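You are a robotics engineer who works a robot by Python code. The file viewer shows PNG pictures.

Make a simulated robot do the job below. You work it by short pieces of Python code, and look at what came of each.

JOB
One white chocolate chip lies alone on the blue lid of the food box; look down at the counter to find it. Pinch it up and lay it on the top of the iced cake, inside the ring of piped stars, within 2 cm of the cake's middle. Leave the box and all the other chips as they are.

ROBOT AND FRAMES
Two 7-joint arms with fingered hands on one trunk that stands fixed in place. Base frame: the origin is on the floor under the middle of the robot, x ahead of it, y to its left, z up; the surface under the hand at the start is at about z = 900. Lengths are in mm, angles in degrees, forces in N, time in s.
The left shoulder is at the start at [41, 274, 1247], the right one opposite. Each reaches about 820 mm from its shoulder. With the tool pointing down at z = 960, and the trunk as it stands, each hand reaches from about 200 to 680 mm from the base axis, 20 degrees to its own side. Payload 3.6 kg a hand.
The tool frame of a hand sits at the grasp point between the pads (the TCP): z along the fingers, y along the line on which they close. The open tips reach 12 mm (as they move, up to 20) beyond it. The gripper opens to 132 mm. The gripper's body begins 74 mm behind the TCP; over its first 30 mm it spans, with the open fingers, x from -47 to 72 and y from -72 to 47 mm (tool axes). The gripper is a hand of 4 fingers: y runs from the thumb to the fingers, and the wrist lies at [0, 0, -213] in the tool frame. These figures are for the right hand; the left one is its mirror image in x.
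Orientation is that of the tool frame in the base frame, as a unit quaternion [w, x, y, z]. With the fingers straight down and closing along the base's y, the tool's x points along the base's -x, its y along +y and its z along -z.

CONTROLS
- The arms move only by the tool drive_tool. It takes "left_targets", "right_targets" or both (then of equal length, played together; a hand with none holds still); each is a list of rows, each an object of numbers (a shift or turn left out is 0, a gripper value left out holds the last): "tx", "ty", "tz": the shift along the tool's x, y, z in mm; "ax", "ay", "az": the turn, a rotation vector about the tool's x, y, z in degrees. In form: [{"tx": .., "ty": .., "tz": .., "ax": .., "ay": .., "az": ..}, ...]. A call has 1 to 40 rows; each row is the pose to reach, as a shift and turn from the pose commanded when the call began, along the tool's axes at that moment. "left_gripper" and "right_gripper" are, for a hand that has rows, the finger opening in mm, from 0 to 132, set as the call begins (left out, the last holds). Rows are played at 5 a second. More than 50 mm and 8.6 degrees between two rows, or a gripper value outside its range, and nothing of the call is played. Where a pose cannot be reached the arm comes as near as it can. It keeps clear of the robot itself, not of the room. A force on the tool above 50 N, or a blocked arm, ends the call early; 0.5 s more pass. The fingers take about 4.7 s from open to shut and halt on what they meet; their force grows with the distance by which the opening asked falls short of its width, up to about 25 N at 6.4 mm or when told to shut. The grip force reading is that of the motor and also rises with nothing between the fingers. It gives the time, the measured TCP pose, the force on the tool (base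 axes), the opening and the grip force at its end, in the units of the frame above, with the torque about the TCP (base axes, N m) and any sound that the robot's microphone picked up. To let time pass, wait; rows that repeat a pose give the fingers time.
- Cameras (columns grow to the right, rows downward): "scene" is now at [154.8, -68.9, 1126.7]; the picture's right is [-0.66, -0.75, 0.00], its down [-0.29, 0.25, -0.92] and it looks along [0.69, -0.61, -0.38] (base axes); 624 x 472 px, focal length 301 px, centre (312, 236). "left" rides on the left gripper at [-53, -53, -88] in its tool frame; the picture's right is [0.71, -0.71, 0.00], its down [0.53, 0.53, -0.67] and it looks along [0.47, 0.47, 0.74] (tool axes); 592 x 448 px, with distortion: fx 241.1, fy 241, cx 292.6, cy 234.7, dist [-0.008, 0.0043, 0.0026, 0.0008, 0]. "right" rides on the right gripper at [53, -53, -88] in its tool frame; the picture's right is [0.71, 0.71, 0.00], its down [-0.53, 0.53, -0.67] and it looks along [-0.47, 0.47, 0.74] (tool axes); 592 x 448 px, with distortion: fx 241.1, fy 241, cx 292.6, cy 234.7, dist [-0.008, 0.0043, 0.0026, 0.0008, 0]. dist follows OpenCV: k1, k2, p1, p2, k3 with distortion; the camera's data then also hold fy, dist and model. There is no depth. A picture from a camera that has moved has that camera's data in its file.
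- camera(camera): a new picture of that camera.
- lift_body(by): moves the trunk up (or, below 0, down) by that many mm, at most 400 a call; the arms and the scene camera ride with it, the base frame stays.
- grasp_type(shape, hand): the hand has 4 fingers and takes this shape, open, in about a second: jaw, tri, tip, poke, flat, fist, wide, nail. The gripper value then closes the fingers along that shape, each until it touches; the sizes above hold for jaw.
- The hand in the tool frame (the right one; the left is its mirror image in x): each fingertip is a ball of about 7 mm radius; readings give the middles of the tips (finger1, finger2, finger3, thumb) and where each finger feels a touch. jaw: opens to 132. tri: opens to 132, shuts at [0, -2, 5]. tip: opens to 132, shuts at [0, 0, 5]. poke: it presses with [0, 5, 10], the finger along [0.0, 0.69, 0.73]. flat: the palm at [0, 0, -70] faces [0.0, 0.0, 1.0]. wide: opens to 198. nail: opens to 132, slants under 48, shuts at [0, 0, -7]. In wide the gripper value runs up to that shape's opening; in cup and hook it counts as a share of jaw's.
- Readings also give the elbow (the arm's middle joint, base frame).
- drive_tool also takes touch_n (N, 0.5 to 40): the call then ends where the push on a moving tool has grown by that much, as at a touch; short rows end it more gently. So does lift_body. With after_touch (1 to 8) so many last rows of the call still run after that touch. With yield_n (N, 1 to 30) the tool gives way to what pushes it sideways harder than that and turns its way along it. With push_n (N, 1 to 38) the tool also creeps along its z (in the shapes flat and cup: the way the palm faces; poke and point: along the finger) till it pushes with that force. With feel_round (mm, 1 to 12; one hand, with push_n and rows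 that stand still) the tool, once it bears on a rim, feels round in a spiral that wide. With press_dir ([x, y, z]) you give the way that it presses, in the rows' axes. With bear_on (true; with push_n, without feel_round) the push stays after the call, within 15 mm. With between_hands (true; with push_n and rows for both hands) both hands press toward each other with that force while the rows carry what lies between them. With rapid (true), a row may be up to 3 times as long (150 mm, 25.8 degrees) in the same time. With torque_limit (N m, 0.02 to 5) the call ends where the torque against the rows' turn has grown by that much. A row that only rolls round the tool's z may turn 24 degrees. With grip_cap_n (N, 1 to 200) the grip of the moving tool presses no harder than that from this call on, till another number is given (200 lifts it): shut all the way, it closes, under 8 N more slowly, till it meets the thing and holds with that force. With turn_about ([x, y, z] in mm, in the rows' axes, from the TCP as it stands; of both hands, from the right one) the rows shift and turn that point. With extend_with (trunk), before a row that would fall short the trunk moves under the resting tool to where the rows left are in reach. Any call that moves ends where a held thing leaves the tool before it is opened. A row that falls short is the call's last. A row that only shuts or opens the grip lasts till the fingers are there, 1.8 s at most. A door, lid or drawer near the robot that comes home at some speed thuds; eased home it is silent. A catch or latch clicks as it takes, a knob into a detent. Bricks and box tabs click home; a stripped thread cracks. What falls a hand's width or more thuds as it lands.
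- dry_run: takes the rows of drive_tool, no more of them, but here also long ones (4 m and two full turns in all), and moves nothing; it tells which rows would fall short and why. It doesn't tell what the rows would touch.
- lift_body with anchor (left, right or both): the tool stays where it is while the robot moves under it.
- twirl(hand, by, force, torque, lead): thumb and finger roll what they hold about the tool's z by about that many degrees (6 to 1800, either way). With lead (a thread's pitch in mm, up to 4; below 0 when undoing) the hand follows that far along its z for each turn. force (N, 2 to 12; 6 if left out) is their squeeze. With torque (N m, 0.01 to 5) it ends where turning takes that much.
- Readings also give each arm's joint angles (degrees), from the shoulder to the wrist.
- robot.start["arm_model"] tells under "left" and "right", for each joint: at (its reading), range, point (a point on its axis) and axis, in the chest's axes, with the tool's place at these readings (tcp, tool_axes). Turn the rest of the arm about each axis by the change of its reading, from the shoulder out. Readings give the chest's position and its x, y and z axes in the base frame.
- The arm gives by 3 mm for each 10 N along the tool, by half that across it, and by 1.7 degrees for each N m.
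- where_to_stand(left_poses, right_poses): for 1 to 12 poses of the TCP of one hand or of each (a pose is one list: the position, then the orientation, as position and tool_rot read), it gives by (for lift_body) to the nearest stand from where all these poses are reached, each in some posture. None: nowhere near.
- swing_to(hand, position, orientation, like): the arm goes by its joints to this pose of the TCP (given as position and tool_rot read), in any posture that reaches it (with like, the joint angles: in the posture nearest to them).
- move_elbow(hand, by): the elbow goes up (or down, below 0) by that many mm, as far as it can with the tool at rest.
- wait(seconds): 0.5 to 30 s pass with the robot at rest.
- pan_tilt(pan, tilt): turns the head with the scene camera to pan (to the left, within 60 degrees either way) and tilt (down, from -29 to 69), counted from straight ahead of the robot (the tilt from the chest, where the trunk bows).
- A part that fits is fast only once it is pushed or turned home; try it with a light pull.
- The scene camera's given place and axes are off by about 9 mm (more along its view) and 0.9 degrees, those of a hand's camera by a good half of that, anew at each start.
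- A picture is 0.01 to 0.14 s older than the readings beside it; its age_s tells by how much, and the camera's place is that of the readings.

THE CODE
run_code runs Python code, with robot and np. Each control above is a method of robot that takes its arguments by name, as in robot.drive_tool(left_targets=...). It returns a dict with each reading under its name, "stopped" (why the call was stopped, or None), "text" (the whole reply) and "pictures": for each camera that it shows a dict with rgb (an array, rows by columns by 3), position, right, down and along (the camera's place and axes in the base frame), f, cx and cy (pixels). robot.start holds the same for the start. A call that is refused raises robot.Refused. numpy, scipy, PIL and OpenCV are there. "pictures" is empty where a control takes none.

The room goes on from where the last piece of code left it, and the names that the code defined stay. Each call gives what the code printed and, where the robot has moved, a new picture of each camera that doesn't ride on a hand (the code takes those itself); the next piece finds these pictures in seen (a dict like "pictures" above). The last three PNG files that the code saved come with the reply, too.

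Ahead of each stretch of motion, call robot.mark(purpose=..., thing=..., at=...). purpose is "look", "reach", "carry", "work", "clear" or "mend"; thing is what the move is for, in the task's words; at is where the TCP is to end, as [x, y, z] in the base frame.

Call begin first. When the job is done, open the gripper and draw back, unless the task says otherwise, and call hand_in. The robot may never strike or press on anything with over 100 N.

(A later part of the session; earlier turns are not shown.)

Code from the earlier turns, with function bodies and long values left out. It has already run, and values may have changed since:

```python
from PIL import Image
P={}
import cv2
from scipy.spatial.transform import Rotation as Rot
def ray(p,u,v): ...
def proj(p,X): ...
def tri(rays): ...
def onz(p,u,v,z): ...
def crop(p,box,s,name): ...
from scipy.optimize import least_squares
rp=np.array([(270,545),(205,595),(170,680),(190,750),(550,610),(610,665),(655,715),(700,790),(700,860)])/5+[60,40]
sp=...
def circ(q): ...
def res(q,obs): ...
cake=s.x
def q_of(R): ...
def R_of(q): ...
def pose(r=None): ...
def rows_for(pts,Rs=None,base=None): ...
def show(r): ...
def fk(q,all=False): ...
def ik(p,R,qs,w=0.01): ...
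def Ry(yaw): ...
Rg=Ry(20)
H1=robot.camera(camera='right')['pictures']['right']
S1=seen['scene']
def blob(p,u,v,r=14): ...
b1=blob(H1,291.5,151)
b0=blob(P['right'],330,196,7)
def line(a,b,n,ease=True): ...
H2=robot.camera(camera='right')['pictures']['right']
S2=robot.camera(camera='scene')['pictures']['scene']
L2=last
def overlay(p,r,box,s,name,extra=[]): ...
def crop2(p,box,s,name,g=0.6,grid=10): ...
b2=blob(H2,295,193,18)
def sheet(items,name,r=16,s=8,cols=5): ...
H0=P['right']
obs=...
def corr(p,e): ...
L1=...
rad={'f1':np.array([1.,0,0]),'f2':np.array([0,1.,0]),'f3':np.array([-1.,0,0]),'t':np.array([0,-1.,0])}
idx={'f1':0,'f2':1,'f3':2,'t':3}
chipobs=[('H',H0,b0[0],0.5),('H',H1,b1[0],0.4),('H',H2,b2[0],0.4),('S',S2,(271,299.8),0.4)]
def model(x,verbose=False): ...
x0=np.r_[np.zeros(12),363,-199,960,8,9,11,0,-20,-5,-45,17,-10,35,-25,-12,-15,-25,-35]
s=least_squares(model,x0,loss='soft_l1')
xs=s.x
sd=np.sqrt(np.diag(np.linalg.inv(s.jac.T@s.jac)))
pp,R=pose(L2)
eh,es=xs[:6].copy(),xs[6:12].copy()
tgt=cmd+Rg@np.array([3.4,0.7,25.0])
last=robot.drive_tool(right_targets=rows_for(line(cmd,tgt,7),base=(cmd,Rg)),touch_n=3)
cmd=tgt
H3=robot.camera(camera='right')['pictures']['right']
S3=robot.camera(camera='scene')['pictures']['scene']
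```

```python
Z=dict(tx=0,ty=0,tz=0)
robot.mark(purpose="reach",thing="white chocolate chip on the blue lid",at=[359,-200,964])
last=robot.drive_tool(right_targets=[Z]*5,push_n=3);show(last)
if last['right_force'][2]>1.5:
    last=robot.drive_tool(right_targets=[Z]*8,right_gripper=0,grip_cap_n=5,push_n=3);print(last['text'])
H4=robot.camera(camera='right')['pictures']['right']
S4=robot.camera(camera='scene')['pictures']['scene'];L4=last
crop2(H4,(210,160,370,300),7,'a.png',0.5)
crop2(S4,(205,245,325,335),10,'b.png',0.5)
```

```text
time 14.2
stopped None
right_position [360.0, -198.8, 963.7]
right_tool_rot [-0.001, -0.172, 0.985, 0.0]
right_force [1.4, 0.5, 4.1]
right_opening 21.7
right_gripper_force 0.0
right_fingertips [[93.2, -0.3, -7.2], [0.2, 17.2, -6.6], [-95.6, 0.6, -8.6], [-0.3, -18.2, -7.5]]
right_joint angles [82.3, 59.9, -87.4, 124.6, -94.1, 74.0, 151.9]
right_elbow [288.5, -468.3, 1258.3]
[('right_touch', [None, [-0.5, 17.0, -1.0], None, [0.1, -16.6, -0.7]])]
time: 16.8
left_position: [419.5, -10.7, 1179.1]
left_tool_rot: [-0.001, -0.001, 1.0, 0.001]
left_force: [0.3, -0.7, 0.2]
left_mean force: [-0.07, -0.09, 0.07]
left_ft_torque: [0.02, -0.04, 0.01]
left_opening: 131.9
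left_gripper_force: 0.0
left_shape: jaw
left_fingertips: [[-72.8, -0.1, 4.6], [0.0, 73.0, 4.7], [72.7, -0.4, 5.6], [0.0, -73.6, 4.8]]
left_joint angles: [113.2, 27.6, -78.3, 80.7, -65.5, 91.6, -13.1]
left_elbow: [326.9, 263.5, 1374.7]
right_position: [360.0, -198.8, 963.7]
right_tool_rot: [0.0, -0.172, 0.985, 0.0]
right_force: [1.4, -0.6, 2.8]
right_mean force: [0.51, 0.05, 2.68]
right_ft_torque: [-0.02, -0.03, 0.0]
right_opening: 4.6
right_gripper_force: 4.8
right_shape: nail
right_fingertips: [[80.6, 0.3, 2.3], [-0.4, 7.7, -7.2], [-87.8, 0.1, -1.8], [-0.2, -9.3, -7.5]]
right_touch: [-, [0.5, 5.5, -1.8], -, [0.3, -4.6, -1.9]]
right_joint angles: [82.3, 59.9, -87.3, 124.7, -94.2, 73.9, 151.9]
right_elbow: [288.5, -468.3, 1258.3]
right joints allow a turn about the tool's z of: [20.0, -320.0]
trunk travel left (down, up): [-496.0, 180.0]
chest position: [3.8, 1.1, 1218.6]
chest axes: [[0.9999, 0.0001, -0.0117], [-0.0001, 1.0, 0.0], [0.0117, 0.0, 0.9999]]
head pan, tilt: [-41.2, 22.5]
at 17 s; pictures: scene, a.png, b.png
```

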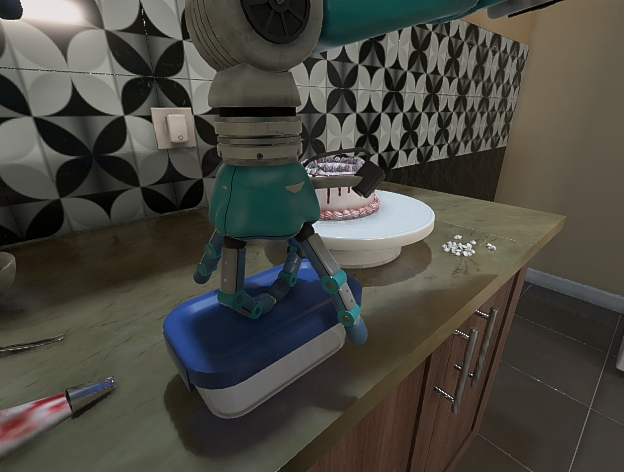

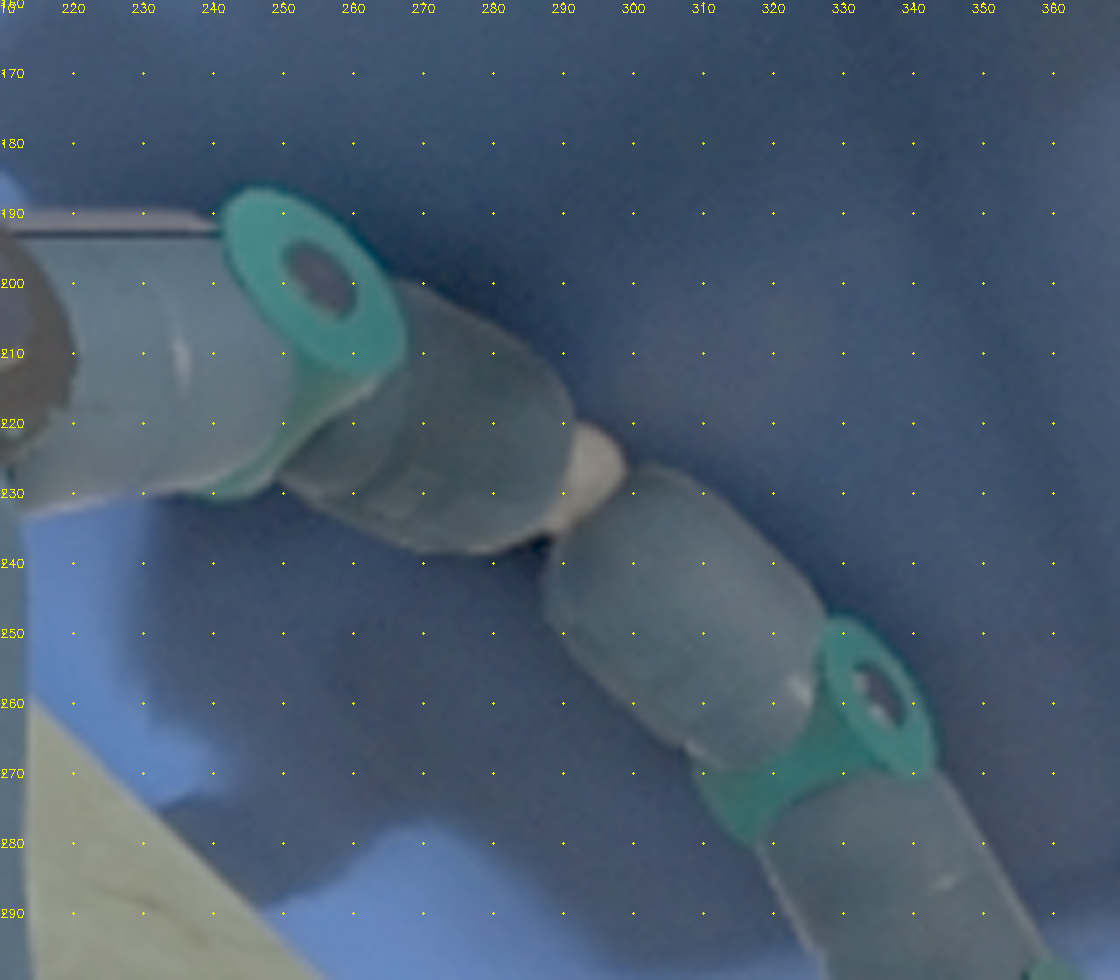

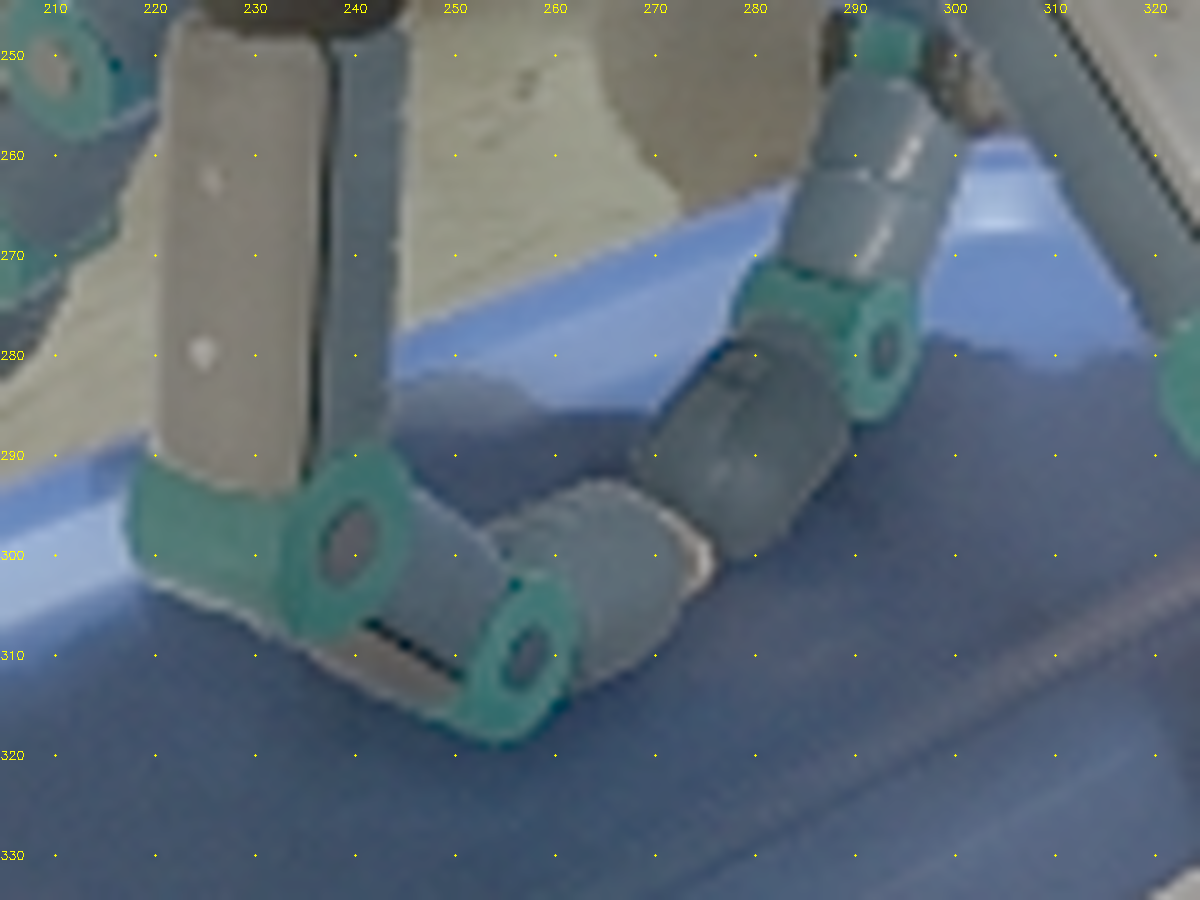

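```python
H0c=corr(H0,eh);S0c=corr(P['scene'],es)
s=least_squares(res,cake,args=([(H0c,rp),(S0c,sp)],),diff_step=1e-4);print(s.x,s.fun.round(1))
cake=s.x
for uv in [(290,150),(668,150),(480,175),(480,120),(200,180),(400,195),(280,185)]:
    print(onz(S0c,uv[0]/6+254.5,uv[1]/6+139.5,cake[2]+5)-cake[:3])
for uv in [(620,810),(680,815),(690,910),(610,950),(560,880)]:
    print('pile',onz(H0c,uv[0]/5+59.5,uv[1]/5+39.5,cake[2]+4)-cake[:3])
def drawc(p,qs,box,s,name,pts=[]):
    im=cv2.resize(p['rgb'],None,fx=s,fy=s,interpolation=cv2.INTER_CUBIC)
    for q in qs:
        for uv in proj(p,circ(q))[::12]: cv2.circle(im,tuple(int(x) for x in (uv+.5)*s),1,(0,255,0),-1)
        cv2.drawMarker(im,tuple(int(x) for x in (proj(p,q[:3])[0]+.5)*s),(0,255,0),cv2.MARKER_CROSS,12,1)
    for t in pts: cv2.drawMarker(im,tuple(int(x) for x in (proj(p,t)[0]+.5)*s),(255,255,0),cv2.MARKER_CROSS,12,1)
    Image.fromarray(im[box[1]*s:box[3]*s,box[0]*s:box[2]*s]).save(name)
drawc(S0c,[cake],(255,140,445,280),6,'a.png');drawc(H0c,[cake],(60,40,270,250),5,'b.png')
for yaw in [20,0,-20]:
    r=robot.dry_run(right_targets=rows_for([[360,-199,1000],[380,-230,1080],[cake[0],cake[1],1095],[cake[0],cake[1],1035],[cake[0],cake[1],1140]],[Rg,Rg]+[Ry(yaw)]*3));print(r['text'])
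```

```text
[ 532.  -434.5 1035.3   75. ] [1.8 0.6 0.3 1.1 0.2 1.2 1.  0.5 0.3 0.8 0.4 0.4 0.  0.1 0.2 0.1 0.2 0.7 0.9]
[23.1 37.4  5. ]
[-46.1 -39.1   5. ]
[-39.5  26.4   5. ]
[ 27.9 -40.6   5. ]
[ 2.3 83.4  5. ]
[-46.1  59.9   5. ]
[-16.5  72.9   5. ]
pile [-31.7  40.9   4. ]
pile [-42.9  54.9   4. ]
pile [-11.6  76.5   4. ]
pile [22.7 66.3  4. ]
pile [ 6.5 40.4  4. ]
every row is in reach
right fingertips at the last pose, as now bent (base frame): [[456.0, -462.0, 1137.0], [529.0, -427.0, 1146.0], [614.0, -404.0, 1141.0], [535.0, -443.0, 1146.0]]
every row is in reach
right fingertips at the last pose, as now bent (base frame): [[451.0, -435.0, 1137.0], [532.0, -426.0, 1146.0], [619.0, -434.0, 1141.0], [532.0, -443.0, 1146.0]]
every row is in reach
right fingertips at the last pose, as now bent (base frame): [[456.0, -407.0, 1137.0], [535.0, -427.0, 1146.0], [614.0, -464.0, 1141.0], [529.0, -443.0, 1146.0]]
at 17 s; pictures: scene, a.png, b.png
```

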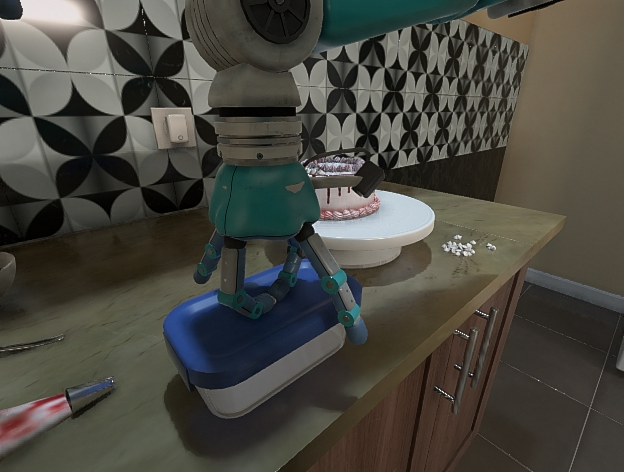

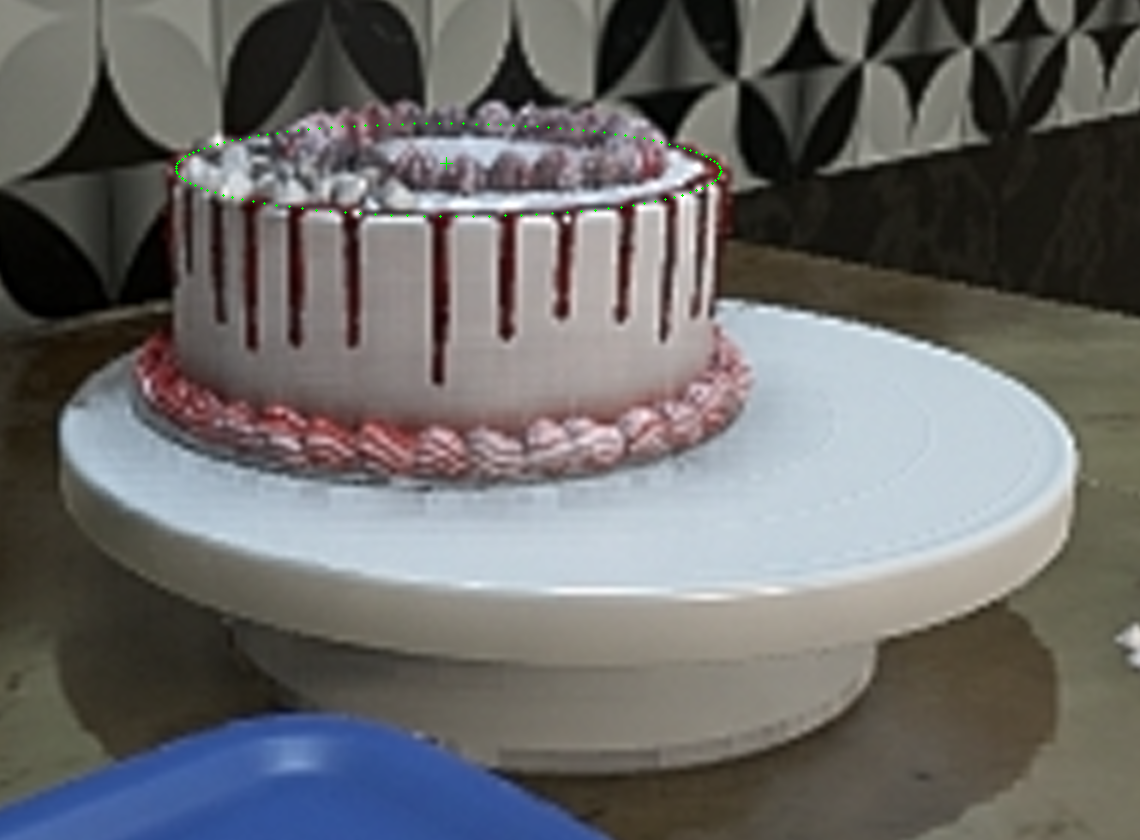

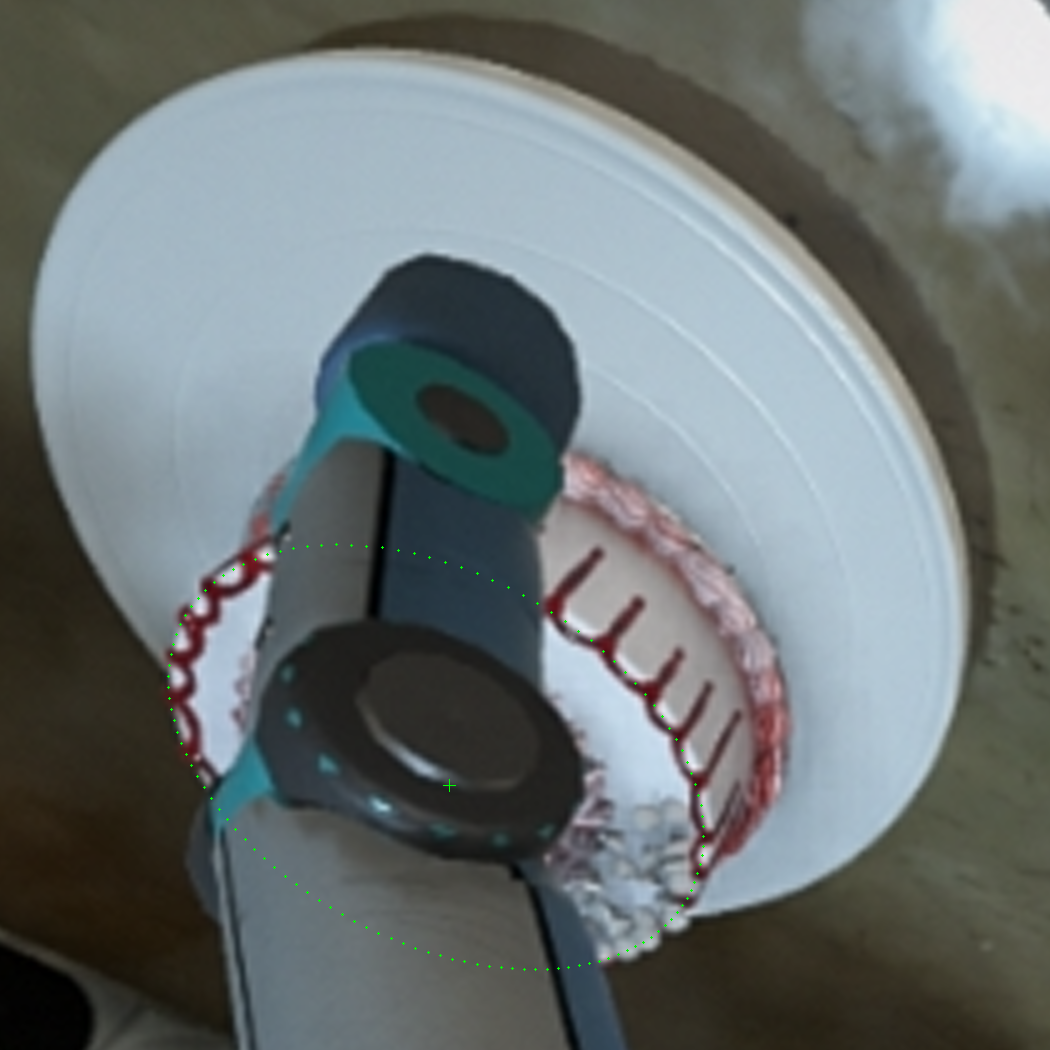

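```python
def bez(Pc,n,v0=0.0):
    Pc=np.array(Pc,float);t=np.linspace(0,1,400)[:,None]
    B=(1-t)**3*Pc[0]+3*(1-t)**2*t*Pc[1]+3*(1-t)*t*t*Pc[2]+t**3*Pc[3]
    L=np.r_[0,np.cumsum(np.linalg.norm(np.diff(B,axis=0),axis=1))]
    s=np.arange(1,n+1)/n;m=v0*n/L[-1]
    s=(s*s*(3-2*s)+m*s*(1-s)**2)*L[-1]
    return [np.array([np.interp(x,L,B[:,k]) for k in range(3)]) for x in s]
cmd=np.array([359.6,-199.5,963.0])
tgt=np.array([530,-436,1085.])
pts=[cmd+[0,0,8*i] for i in range(1,5)]
pts+=bez([pts[-1],pts[-1]+[0,0,95],[450,-325,1110],tgt],18,8)
print(np.linalg.norm(np.diff(pts,axis=0),axis=1))
robot.mark(purpose="carry",thing="white chocolate chip to the middle of the cake's top",at=[530,-436,1036])
last=robot.drive_tool(right_targets=rows_for(pts,base=(cmd,Rg)));cmd=tgt;show(last)
H5=robot.camera(camera='right')['pictures']['right']
S5=robot.camera(camera='scene')['pictures']['scene'];L5=last
drawc(corr(H5,eh),[cake],(130,30,460,330),4,'a.png')
drawc(corr(S5,es),[cake],(250,80,410,230),7,'b.png')
```

```text
[ 8.   8.   8.  10.2 14.1 17.5 20.4 22.7 24.5 25.7 26.3 26.5 26.  25.  23.5 21.4 18.7 15.5 11.8  7.5  2.6]
time 21.5
stopped None
right_position [529.6, -435.7, 1083.9]
right_tool_rot [0.0, -0.176, 0.984, 0.0]
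right_force [-0.4, 0.1, -0.1]
right_opening 4.4
right_gripper_force 5.1
right_fingertips [[80.6, 0.3, 2.3], [-0.4, 7.7, -7.2], [-87.8, 0.1, -1.8], [-0.2, -9.3, -7.5]]
right_joint angles [85.8, 71.5, -80.1, 73.7, -78.1, 89.3, 89.5]
right_elbow [244.5, -505.2, 1297.5]
[('right_touch', [None, [-0.3, 3.7, -2.0], None, [0.0, -4.1, -2.6]])]
at 22 s; pictures: scene, a.png, b.png
```

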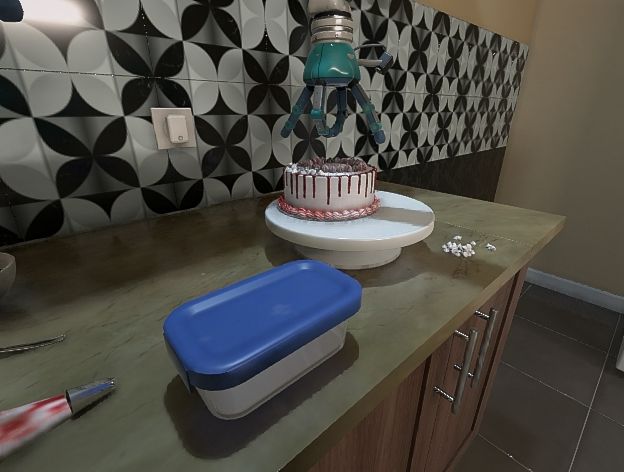

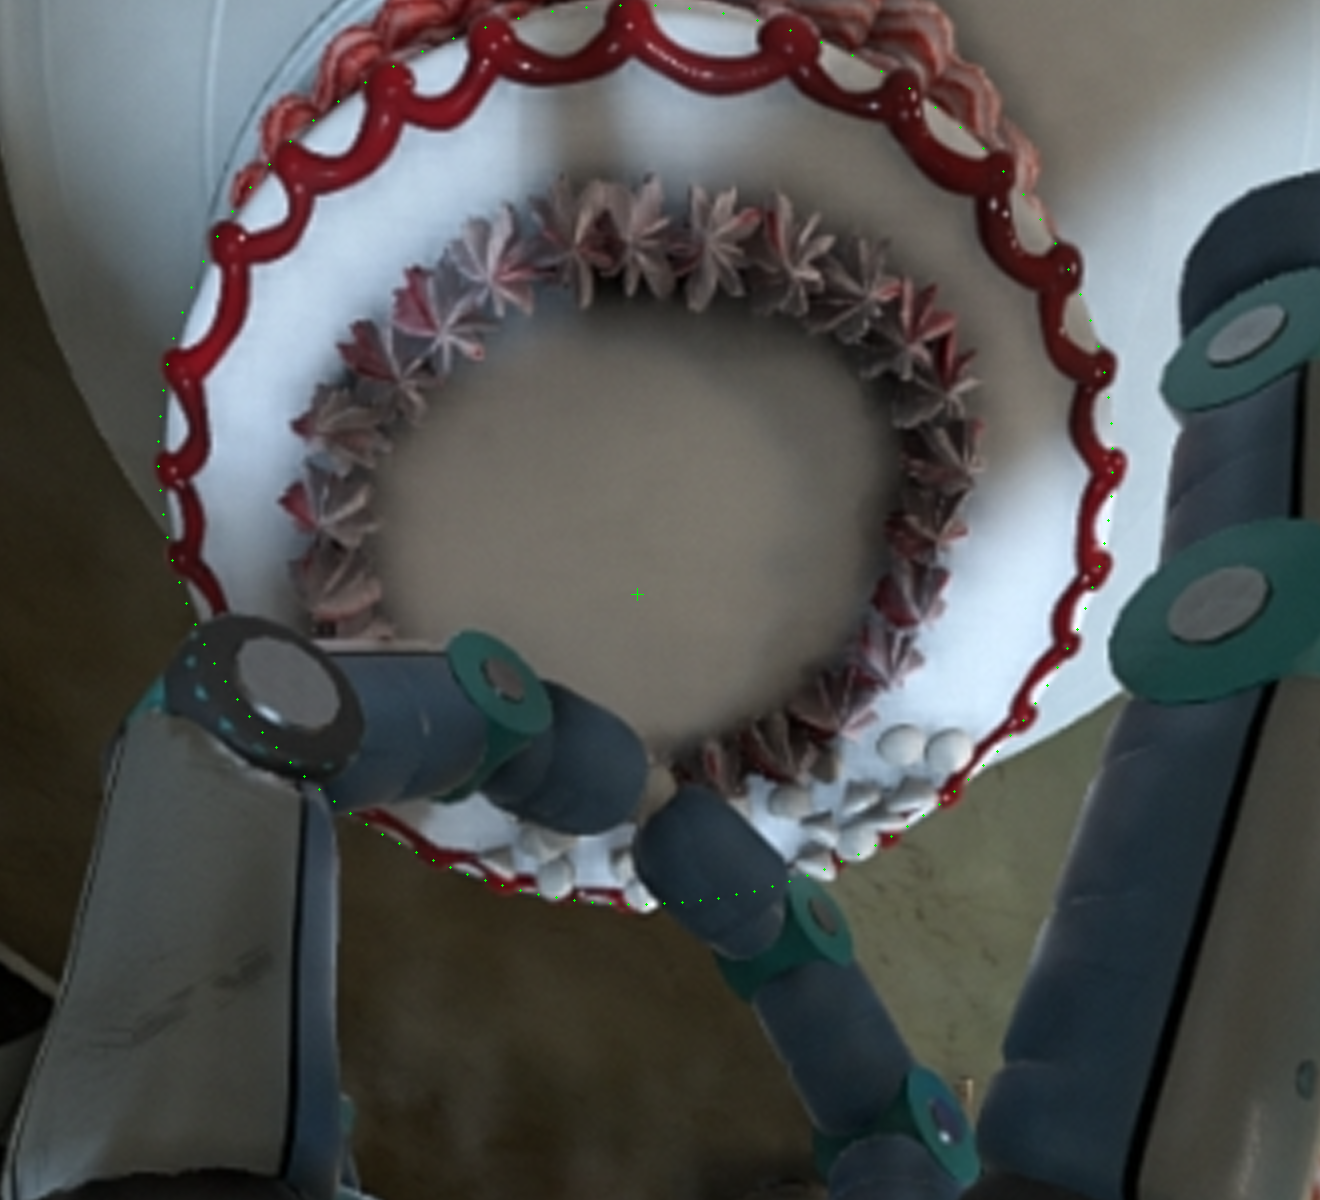

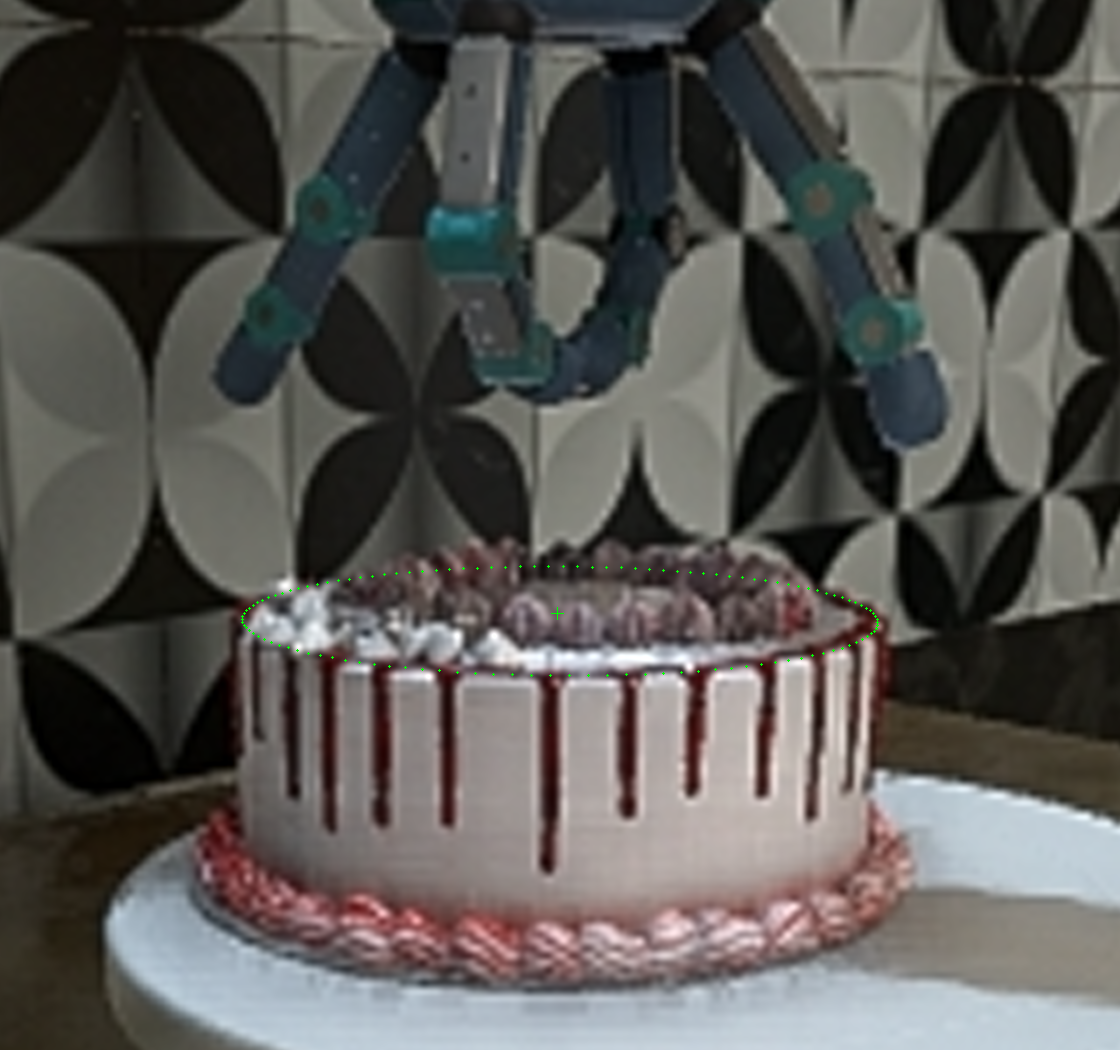

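```python
H5c=corr(H5,eh);S5c=corr(S5,es)
hp=np.array([(172,430),(185,315),(245,195),(335,105),(440,48),(560,10),(700,8),(850,50),(960,115),(1035,205),(1090,315),(1112,410),(1112,515),(1090,610),(1050,685),(995,755),(175,515),(410,845),(580,903)])/4+[130,30]
s=least_squares(res,cake,args=([(H5c,hp),(H0c,rp),(S0c,sp)],),diff_step=1e-4);print(s.x,s.fun.round(1))
cake=s.x
def topview(p,z,c,half=100,s=5):
    g=(np.arange(2*half*s)+.5)/s-half
    X=np.stack([c[0]-g[:,None]+0*g[None],c[1]-g[None]+0*g[:,None],z+0*g[None]*g[:,None]],-1)
    uv=proj(p,X.reshape(-1,3)).reshape(len(g),len(g),2).astype(np.float32)
    im=cv2.remap(p['rgb'],uv[...,0],uv[...,1],cv2.INTER_CUBIC)
    f=lambda Q:(int((half-(Q[1]-c[1]))*s),int((half-(Q[0]-c[0]))*s))
    return im,f
im,f=topview(H5c,cake[2],cake)
cv2.circle(im,f(cake),100,(0,255,0),1);cv2.circle(im,f(cake),int(cake[3]*5),(0,255,0),1)
pp,R=pose()
T=np.array([529.,-437.5,1035])
for t in last['right_fingertips']+[[0,25,0],[0,-26.5,0]]:
    cv2.circle(im,f(T+R@np.array(t)),35,(255,255,0),1)
Image.fromarray(im).save('a.png')
st=np.array([(335,590),(322,520),(345,435),(398,380),(443,335),(495,272),(578,245),(635,242),(715,245),(793,262),(865,295),(908,345),(948,390),(955,460),(938,535),(915,600),(890,660),(838,715),(780,750)])/4+[129.5,29.5]
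W=np.array([onz(H5c,u,v,cake[2]+11) for u,v in st])
s=least_squares(lambda q:np.linalg.norm(W[:,:2]-q[:2],axis=1)-q[2],[525,-440,45]);ring=s.x;print('ring',ring,s.fun)
overlay(S5c,last,(250,80,410,230),7,'b.png')
crop2(H5,(240,180,350,280),8,'c.png',0.5)
```

```text
[ 531.1 -434.6 1035.4   74.7] [1.7 0.6 1.  0.6 0.7 0.3 0.3 0.2 1.2 0.4 0.7 0.6 0.2 0.6 0.2 0.1 1.4 0.1 1.2 1.6 0.5 0.1 0.6 0.1 1.4 1.2 0.4 0.2 1.4 0.5 0.5 0.1 0.1 0.2 0.2 0.2 0.8 0.7]
ring [ 526.3 -444.2   43.9] [ 3.1  2.9  0.9 -2.4 -3.2 -0.9 -1.2 -1.6 -1.   0.2  1.9  1.9  3.6  2.1 -0.6 -1.9 -0.9 -1.1 -1.6]
at 22 s; pictures: a.png, b.png, c.png
```

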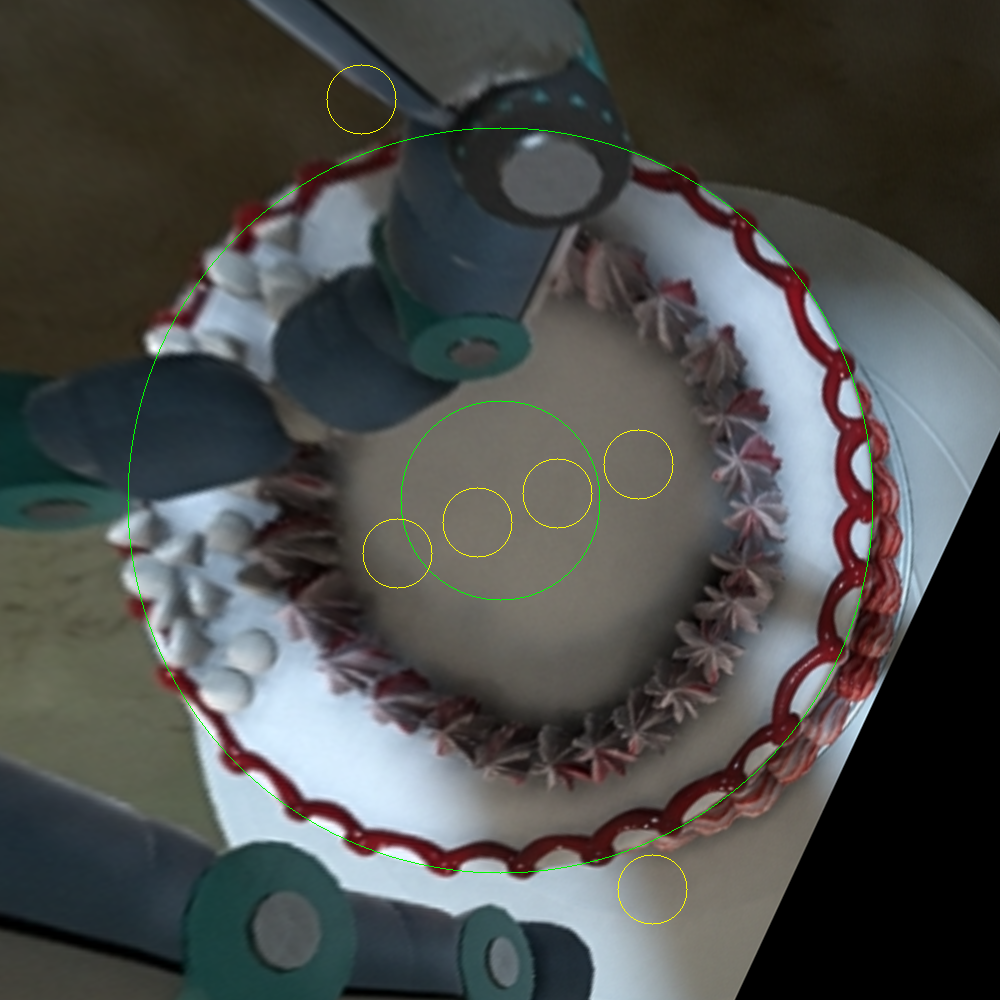

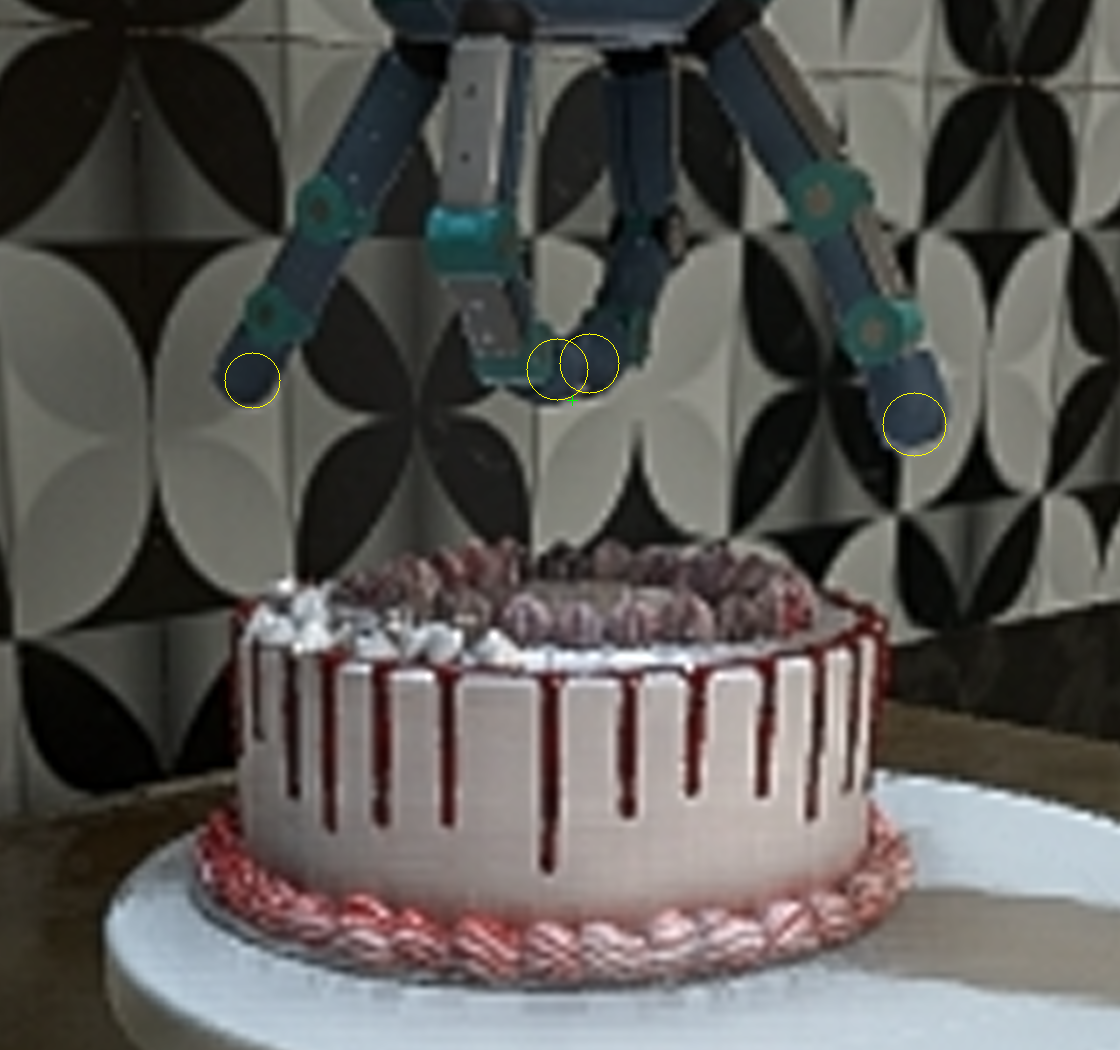

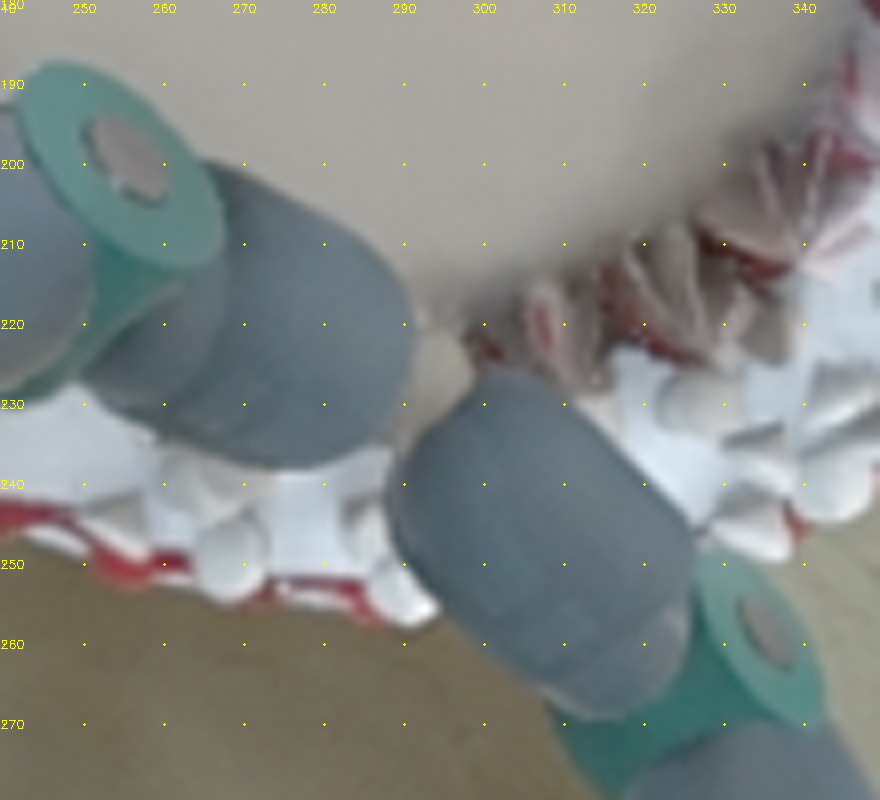

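```python
xy=cake[:2]+(Rg@np.array([4.5,-5.5,0]))[:2];print(xy)
zs=list(np.arange(1080,1044,-5.))+[1042,1040,1038.7]+list(np.arange(1038,1031.5,-0.7))
pts=[np.r_[cmd[:2]+(xy-cmd[:2])*min(1,(i+1)/6),z] for i,z in enumerate(zs)]
robot.mark(purpose="carry",thing="white chocolate chip onto the cake's top",at=[float(xy[0]),float(xy[1]),1035])
last=robot.drive_tool(right_targets=rows_for(pts,base=(cmd,Rg)),touch_n=1.2);show(last)
H6=robot.camera(camera='right')['pictures']['right']
S6=robot.camera(camera='scene')['pictures']['scene'];L6=last
crop(H6,(0,0,592,448),2,'a.png')
crop(S6,(250,100,410,230),7,'b.png')
crop2(H6,(240,180,350,280),8,'c.png',0.5)
```

```text
[ 528.8 -441.3]
time 25.7
stopped stopped in row 18 (right hand): the force on the tool changed by as much as was asked; the commanded pose now lies on the row's line, as far along as the tool got
right_position [527.0, -442.0, 1034.1]
right_tool_rot [0.0, -0.176, 0.984, 0.0]
right_force [-0.1, -0.3, 0.0]
right_opening 3.5
right_gripper_force 5.3
right_fingertips [[79.6, 0.5, 2.2], [-0.4, 7.7, -7.2], [-87.8, 0.1, -1.8], [-0.2, -9.3, -7.5]]
right_joint angles [80.6, 71.1, -80.8, 74.7, -79.7, 83.6, 89.3]
right_elbow [247.5, -510.3, 1271.9]
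[('right_touch', [None, [-1.1, 4.3, -2.1], None, [0.1, -4.3, -2.4]])]
at 26 s; pictures: scene, a.png, b.png, c.png
```

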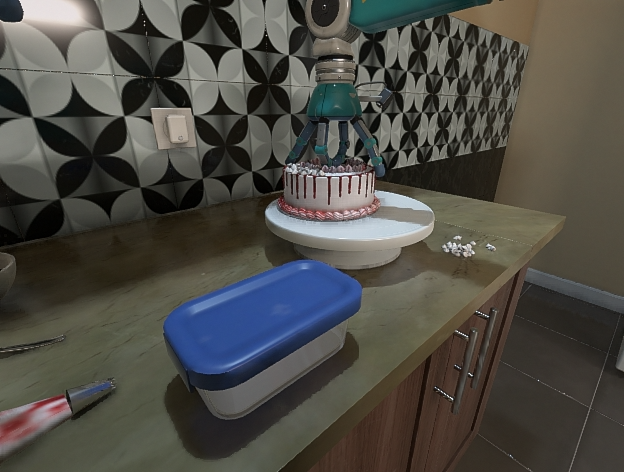

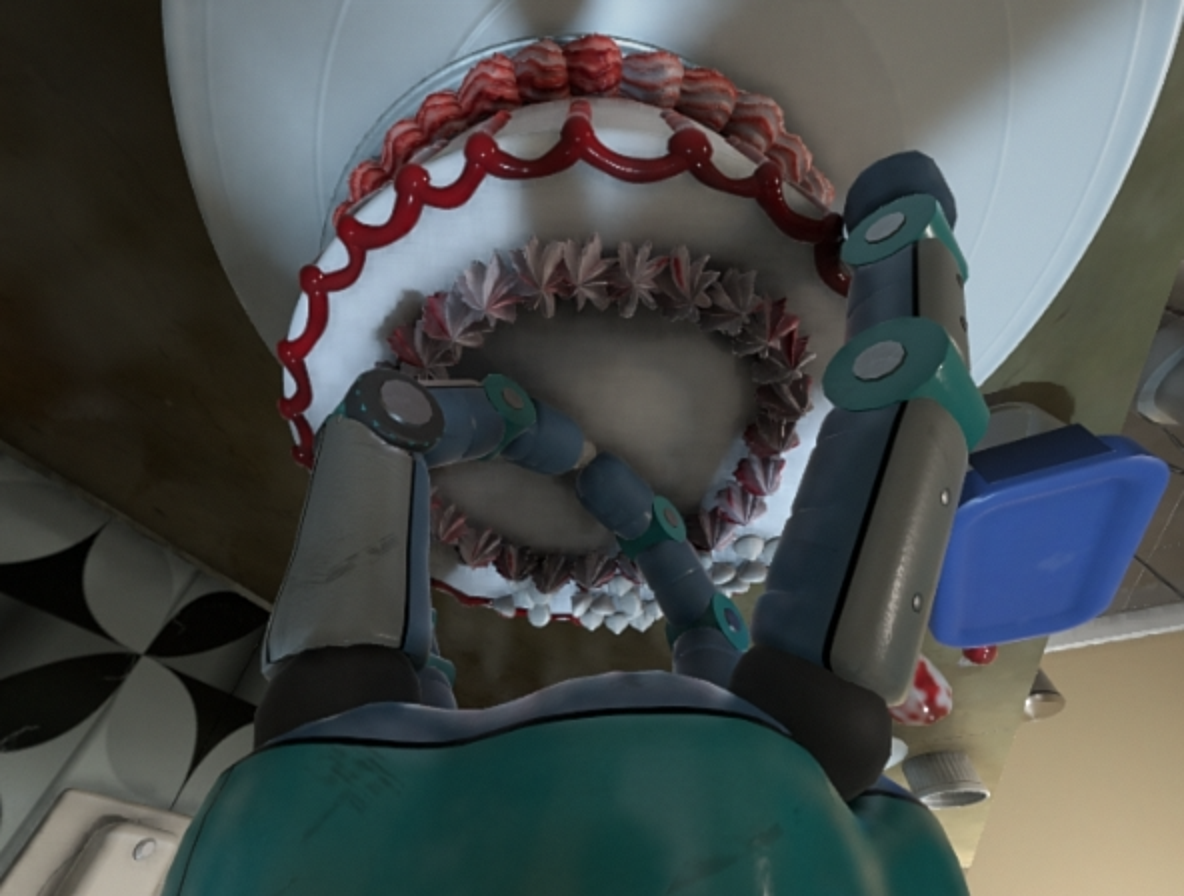

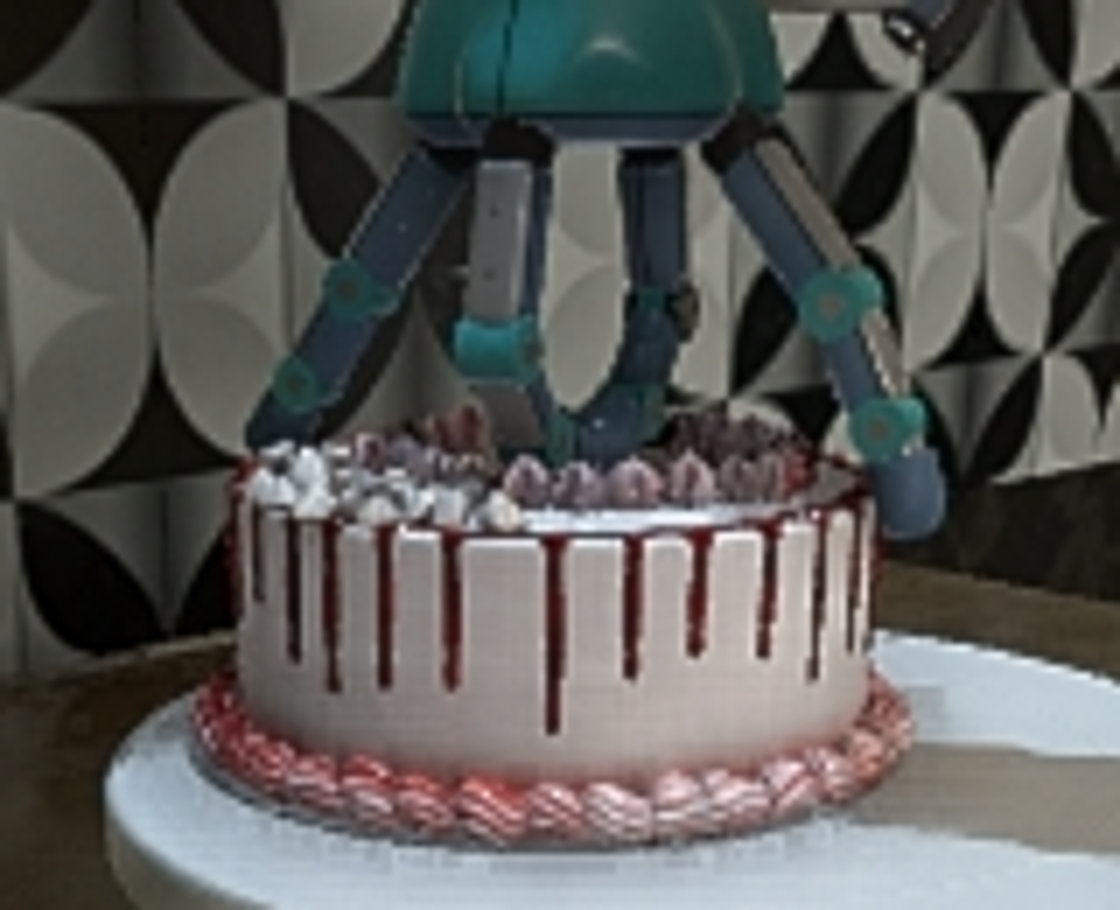

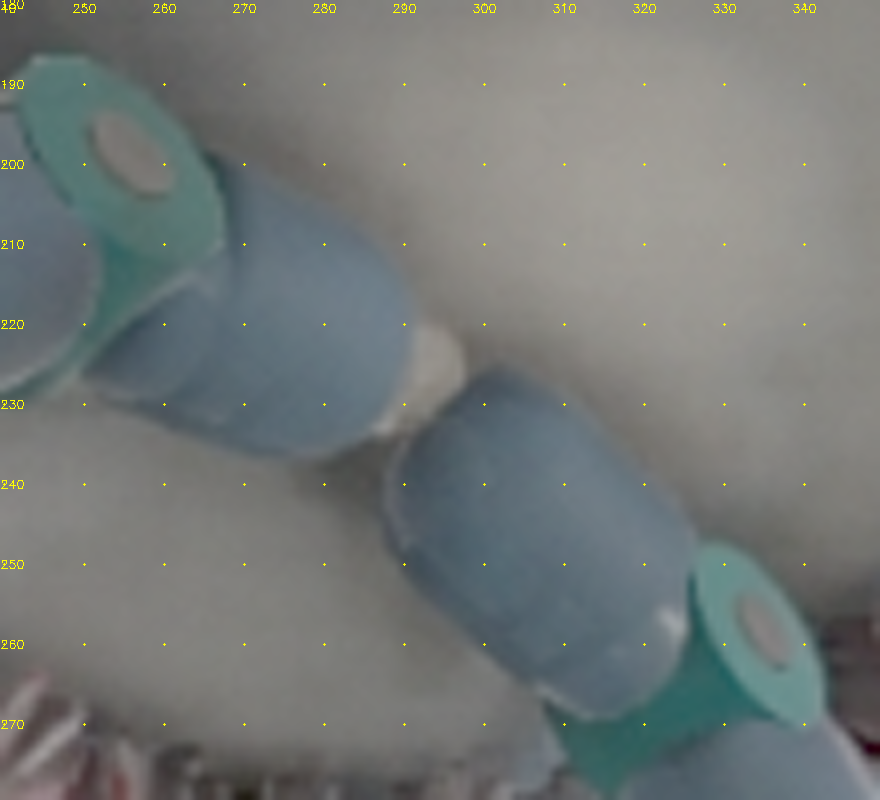

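```python
robot.mark(purpose="clear",thing="white chocolate chip on the cake",at=[527,-442,1034])
last=robot.drive_tool(right_targets=[Z]*2,right_gripper=14);show(last)
H7=robot.camera(camera='right')['pictures']['right'];L7=last
crop(H7,(0,0,592,448),2,'a.png')
crop2(H7,(240,180,350,280),8,'c.png',0.5)
```

```text
time 27.6
stopped None
right_position [528.6, -440.4, 1034.8]
right_tool_rot [0.0, -0.176, 0.984, 0.0]
right_force [0.2, 0.6, 0.3]
right_opening 14.2
right_gripper_force 0.2
right_fingertips [[79.6, 0.5, 2.2], [-0.3, 12.9, -6.3], [-87.8, 0.1, -1.8], [-0.2, -14.1, -6.7]]
right_joint angles [80.7, 71.0, -80.8, 74.7, -79.7, 83.6, 89.4]
right_elbow [247.5, -510.3, 1271.9]
[]
at 28 s; pictures: scene, a.png, c.png
```

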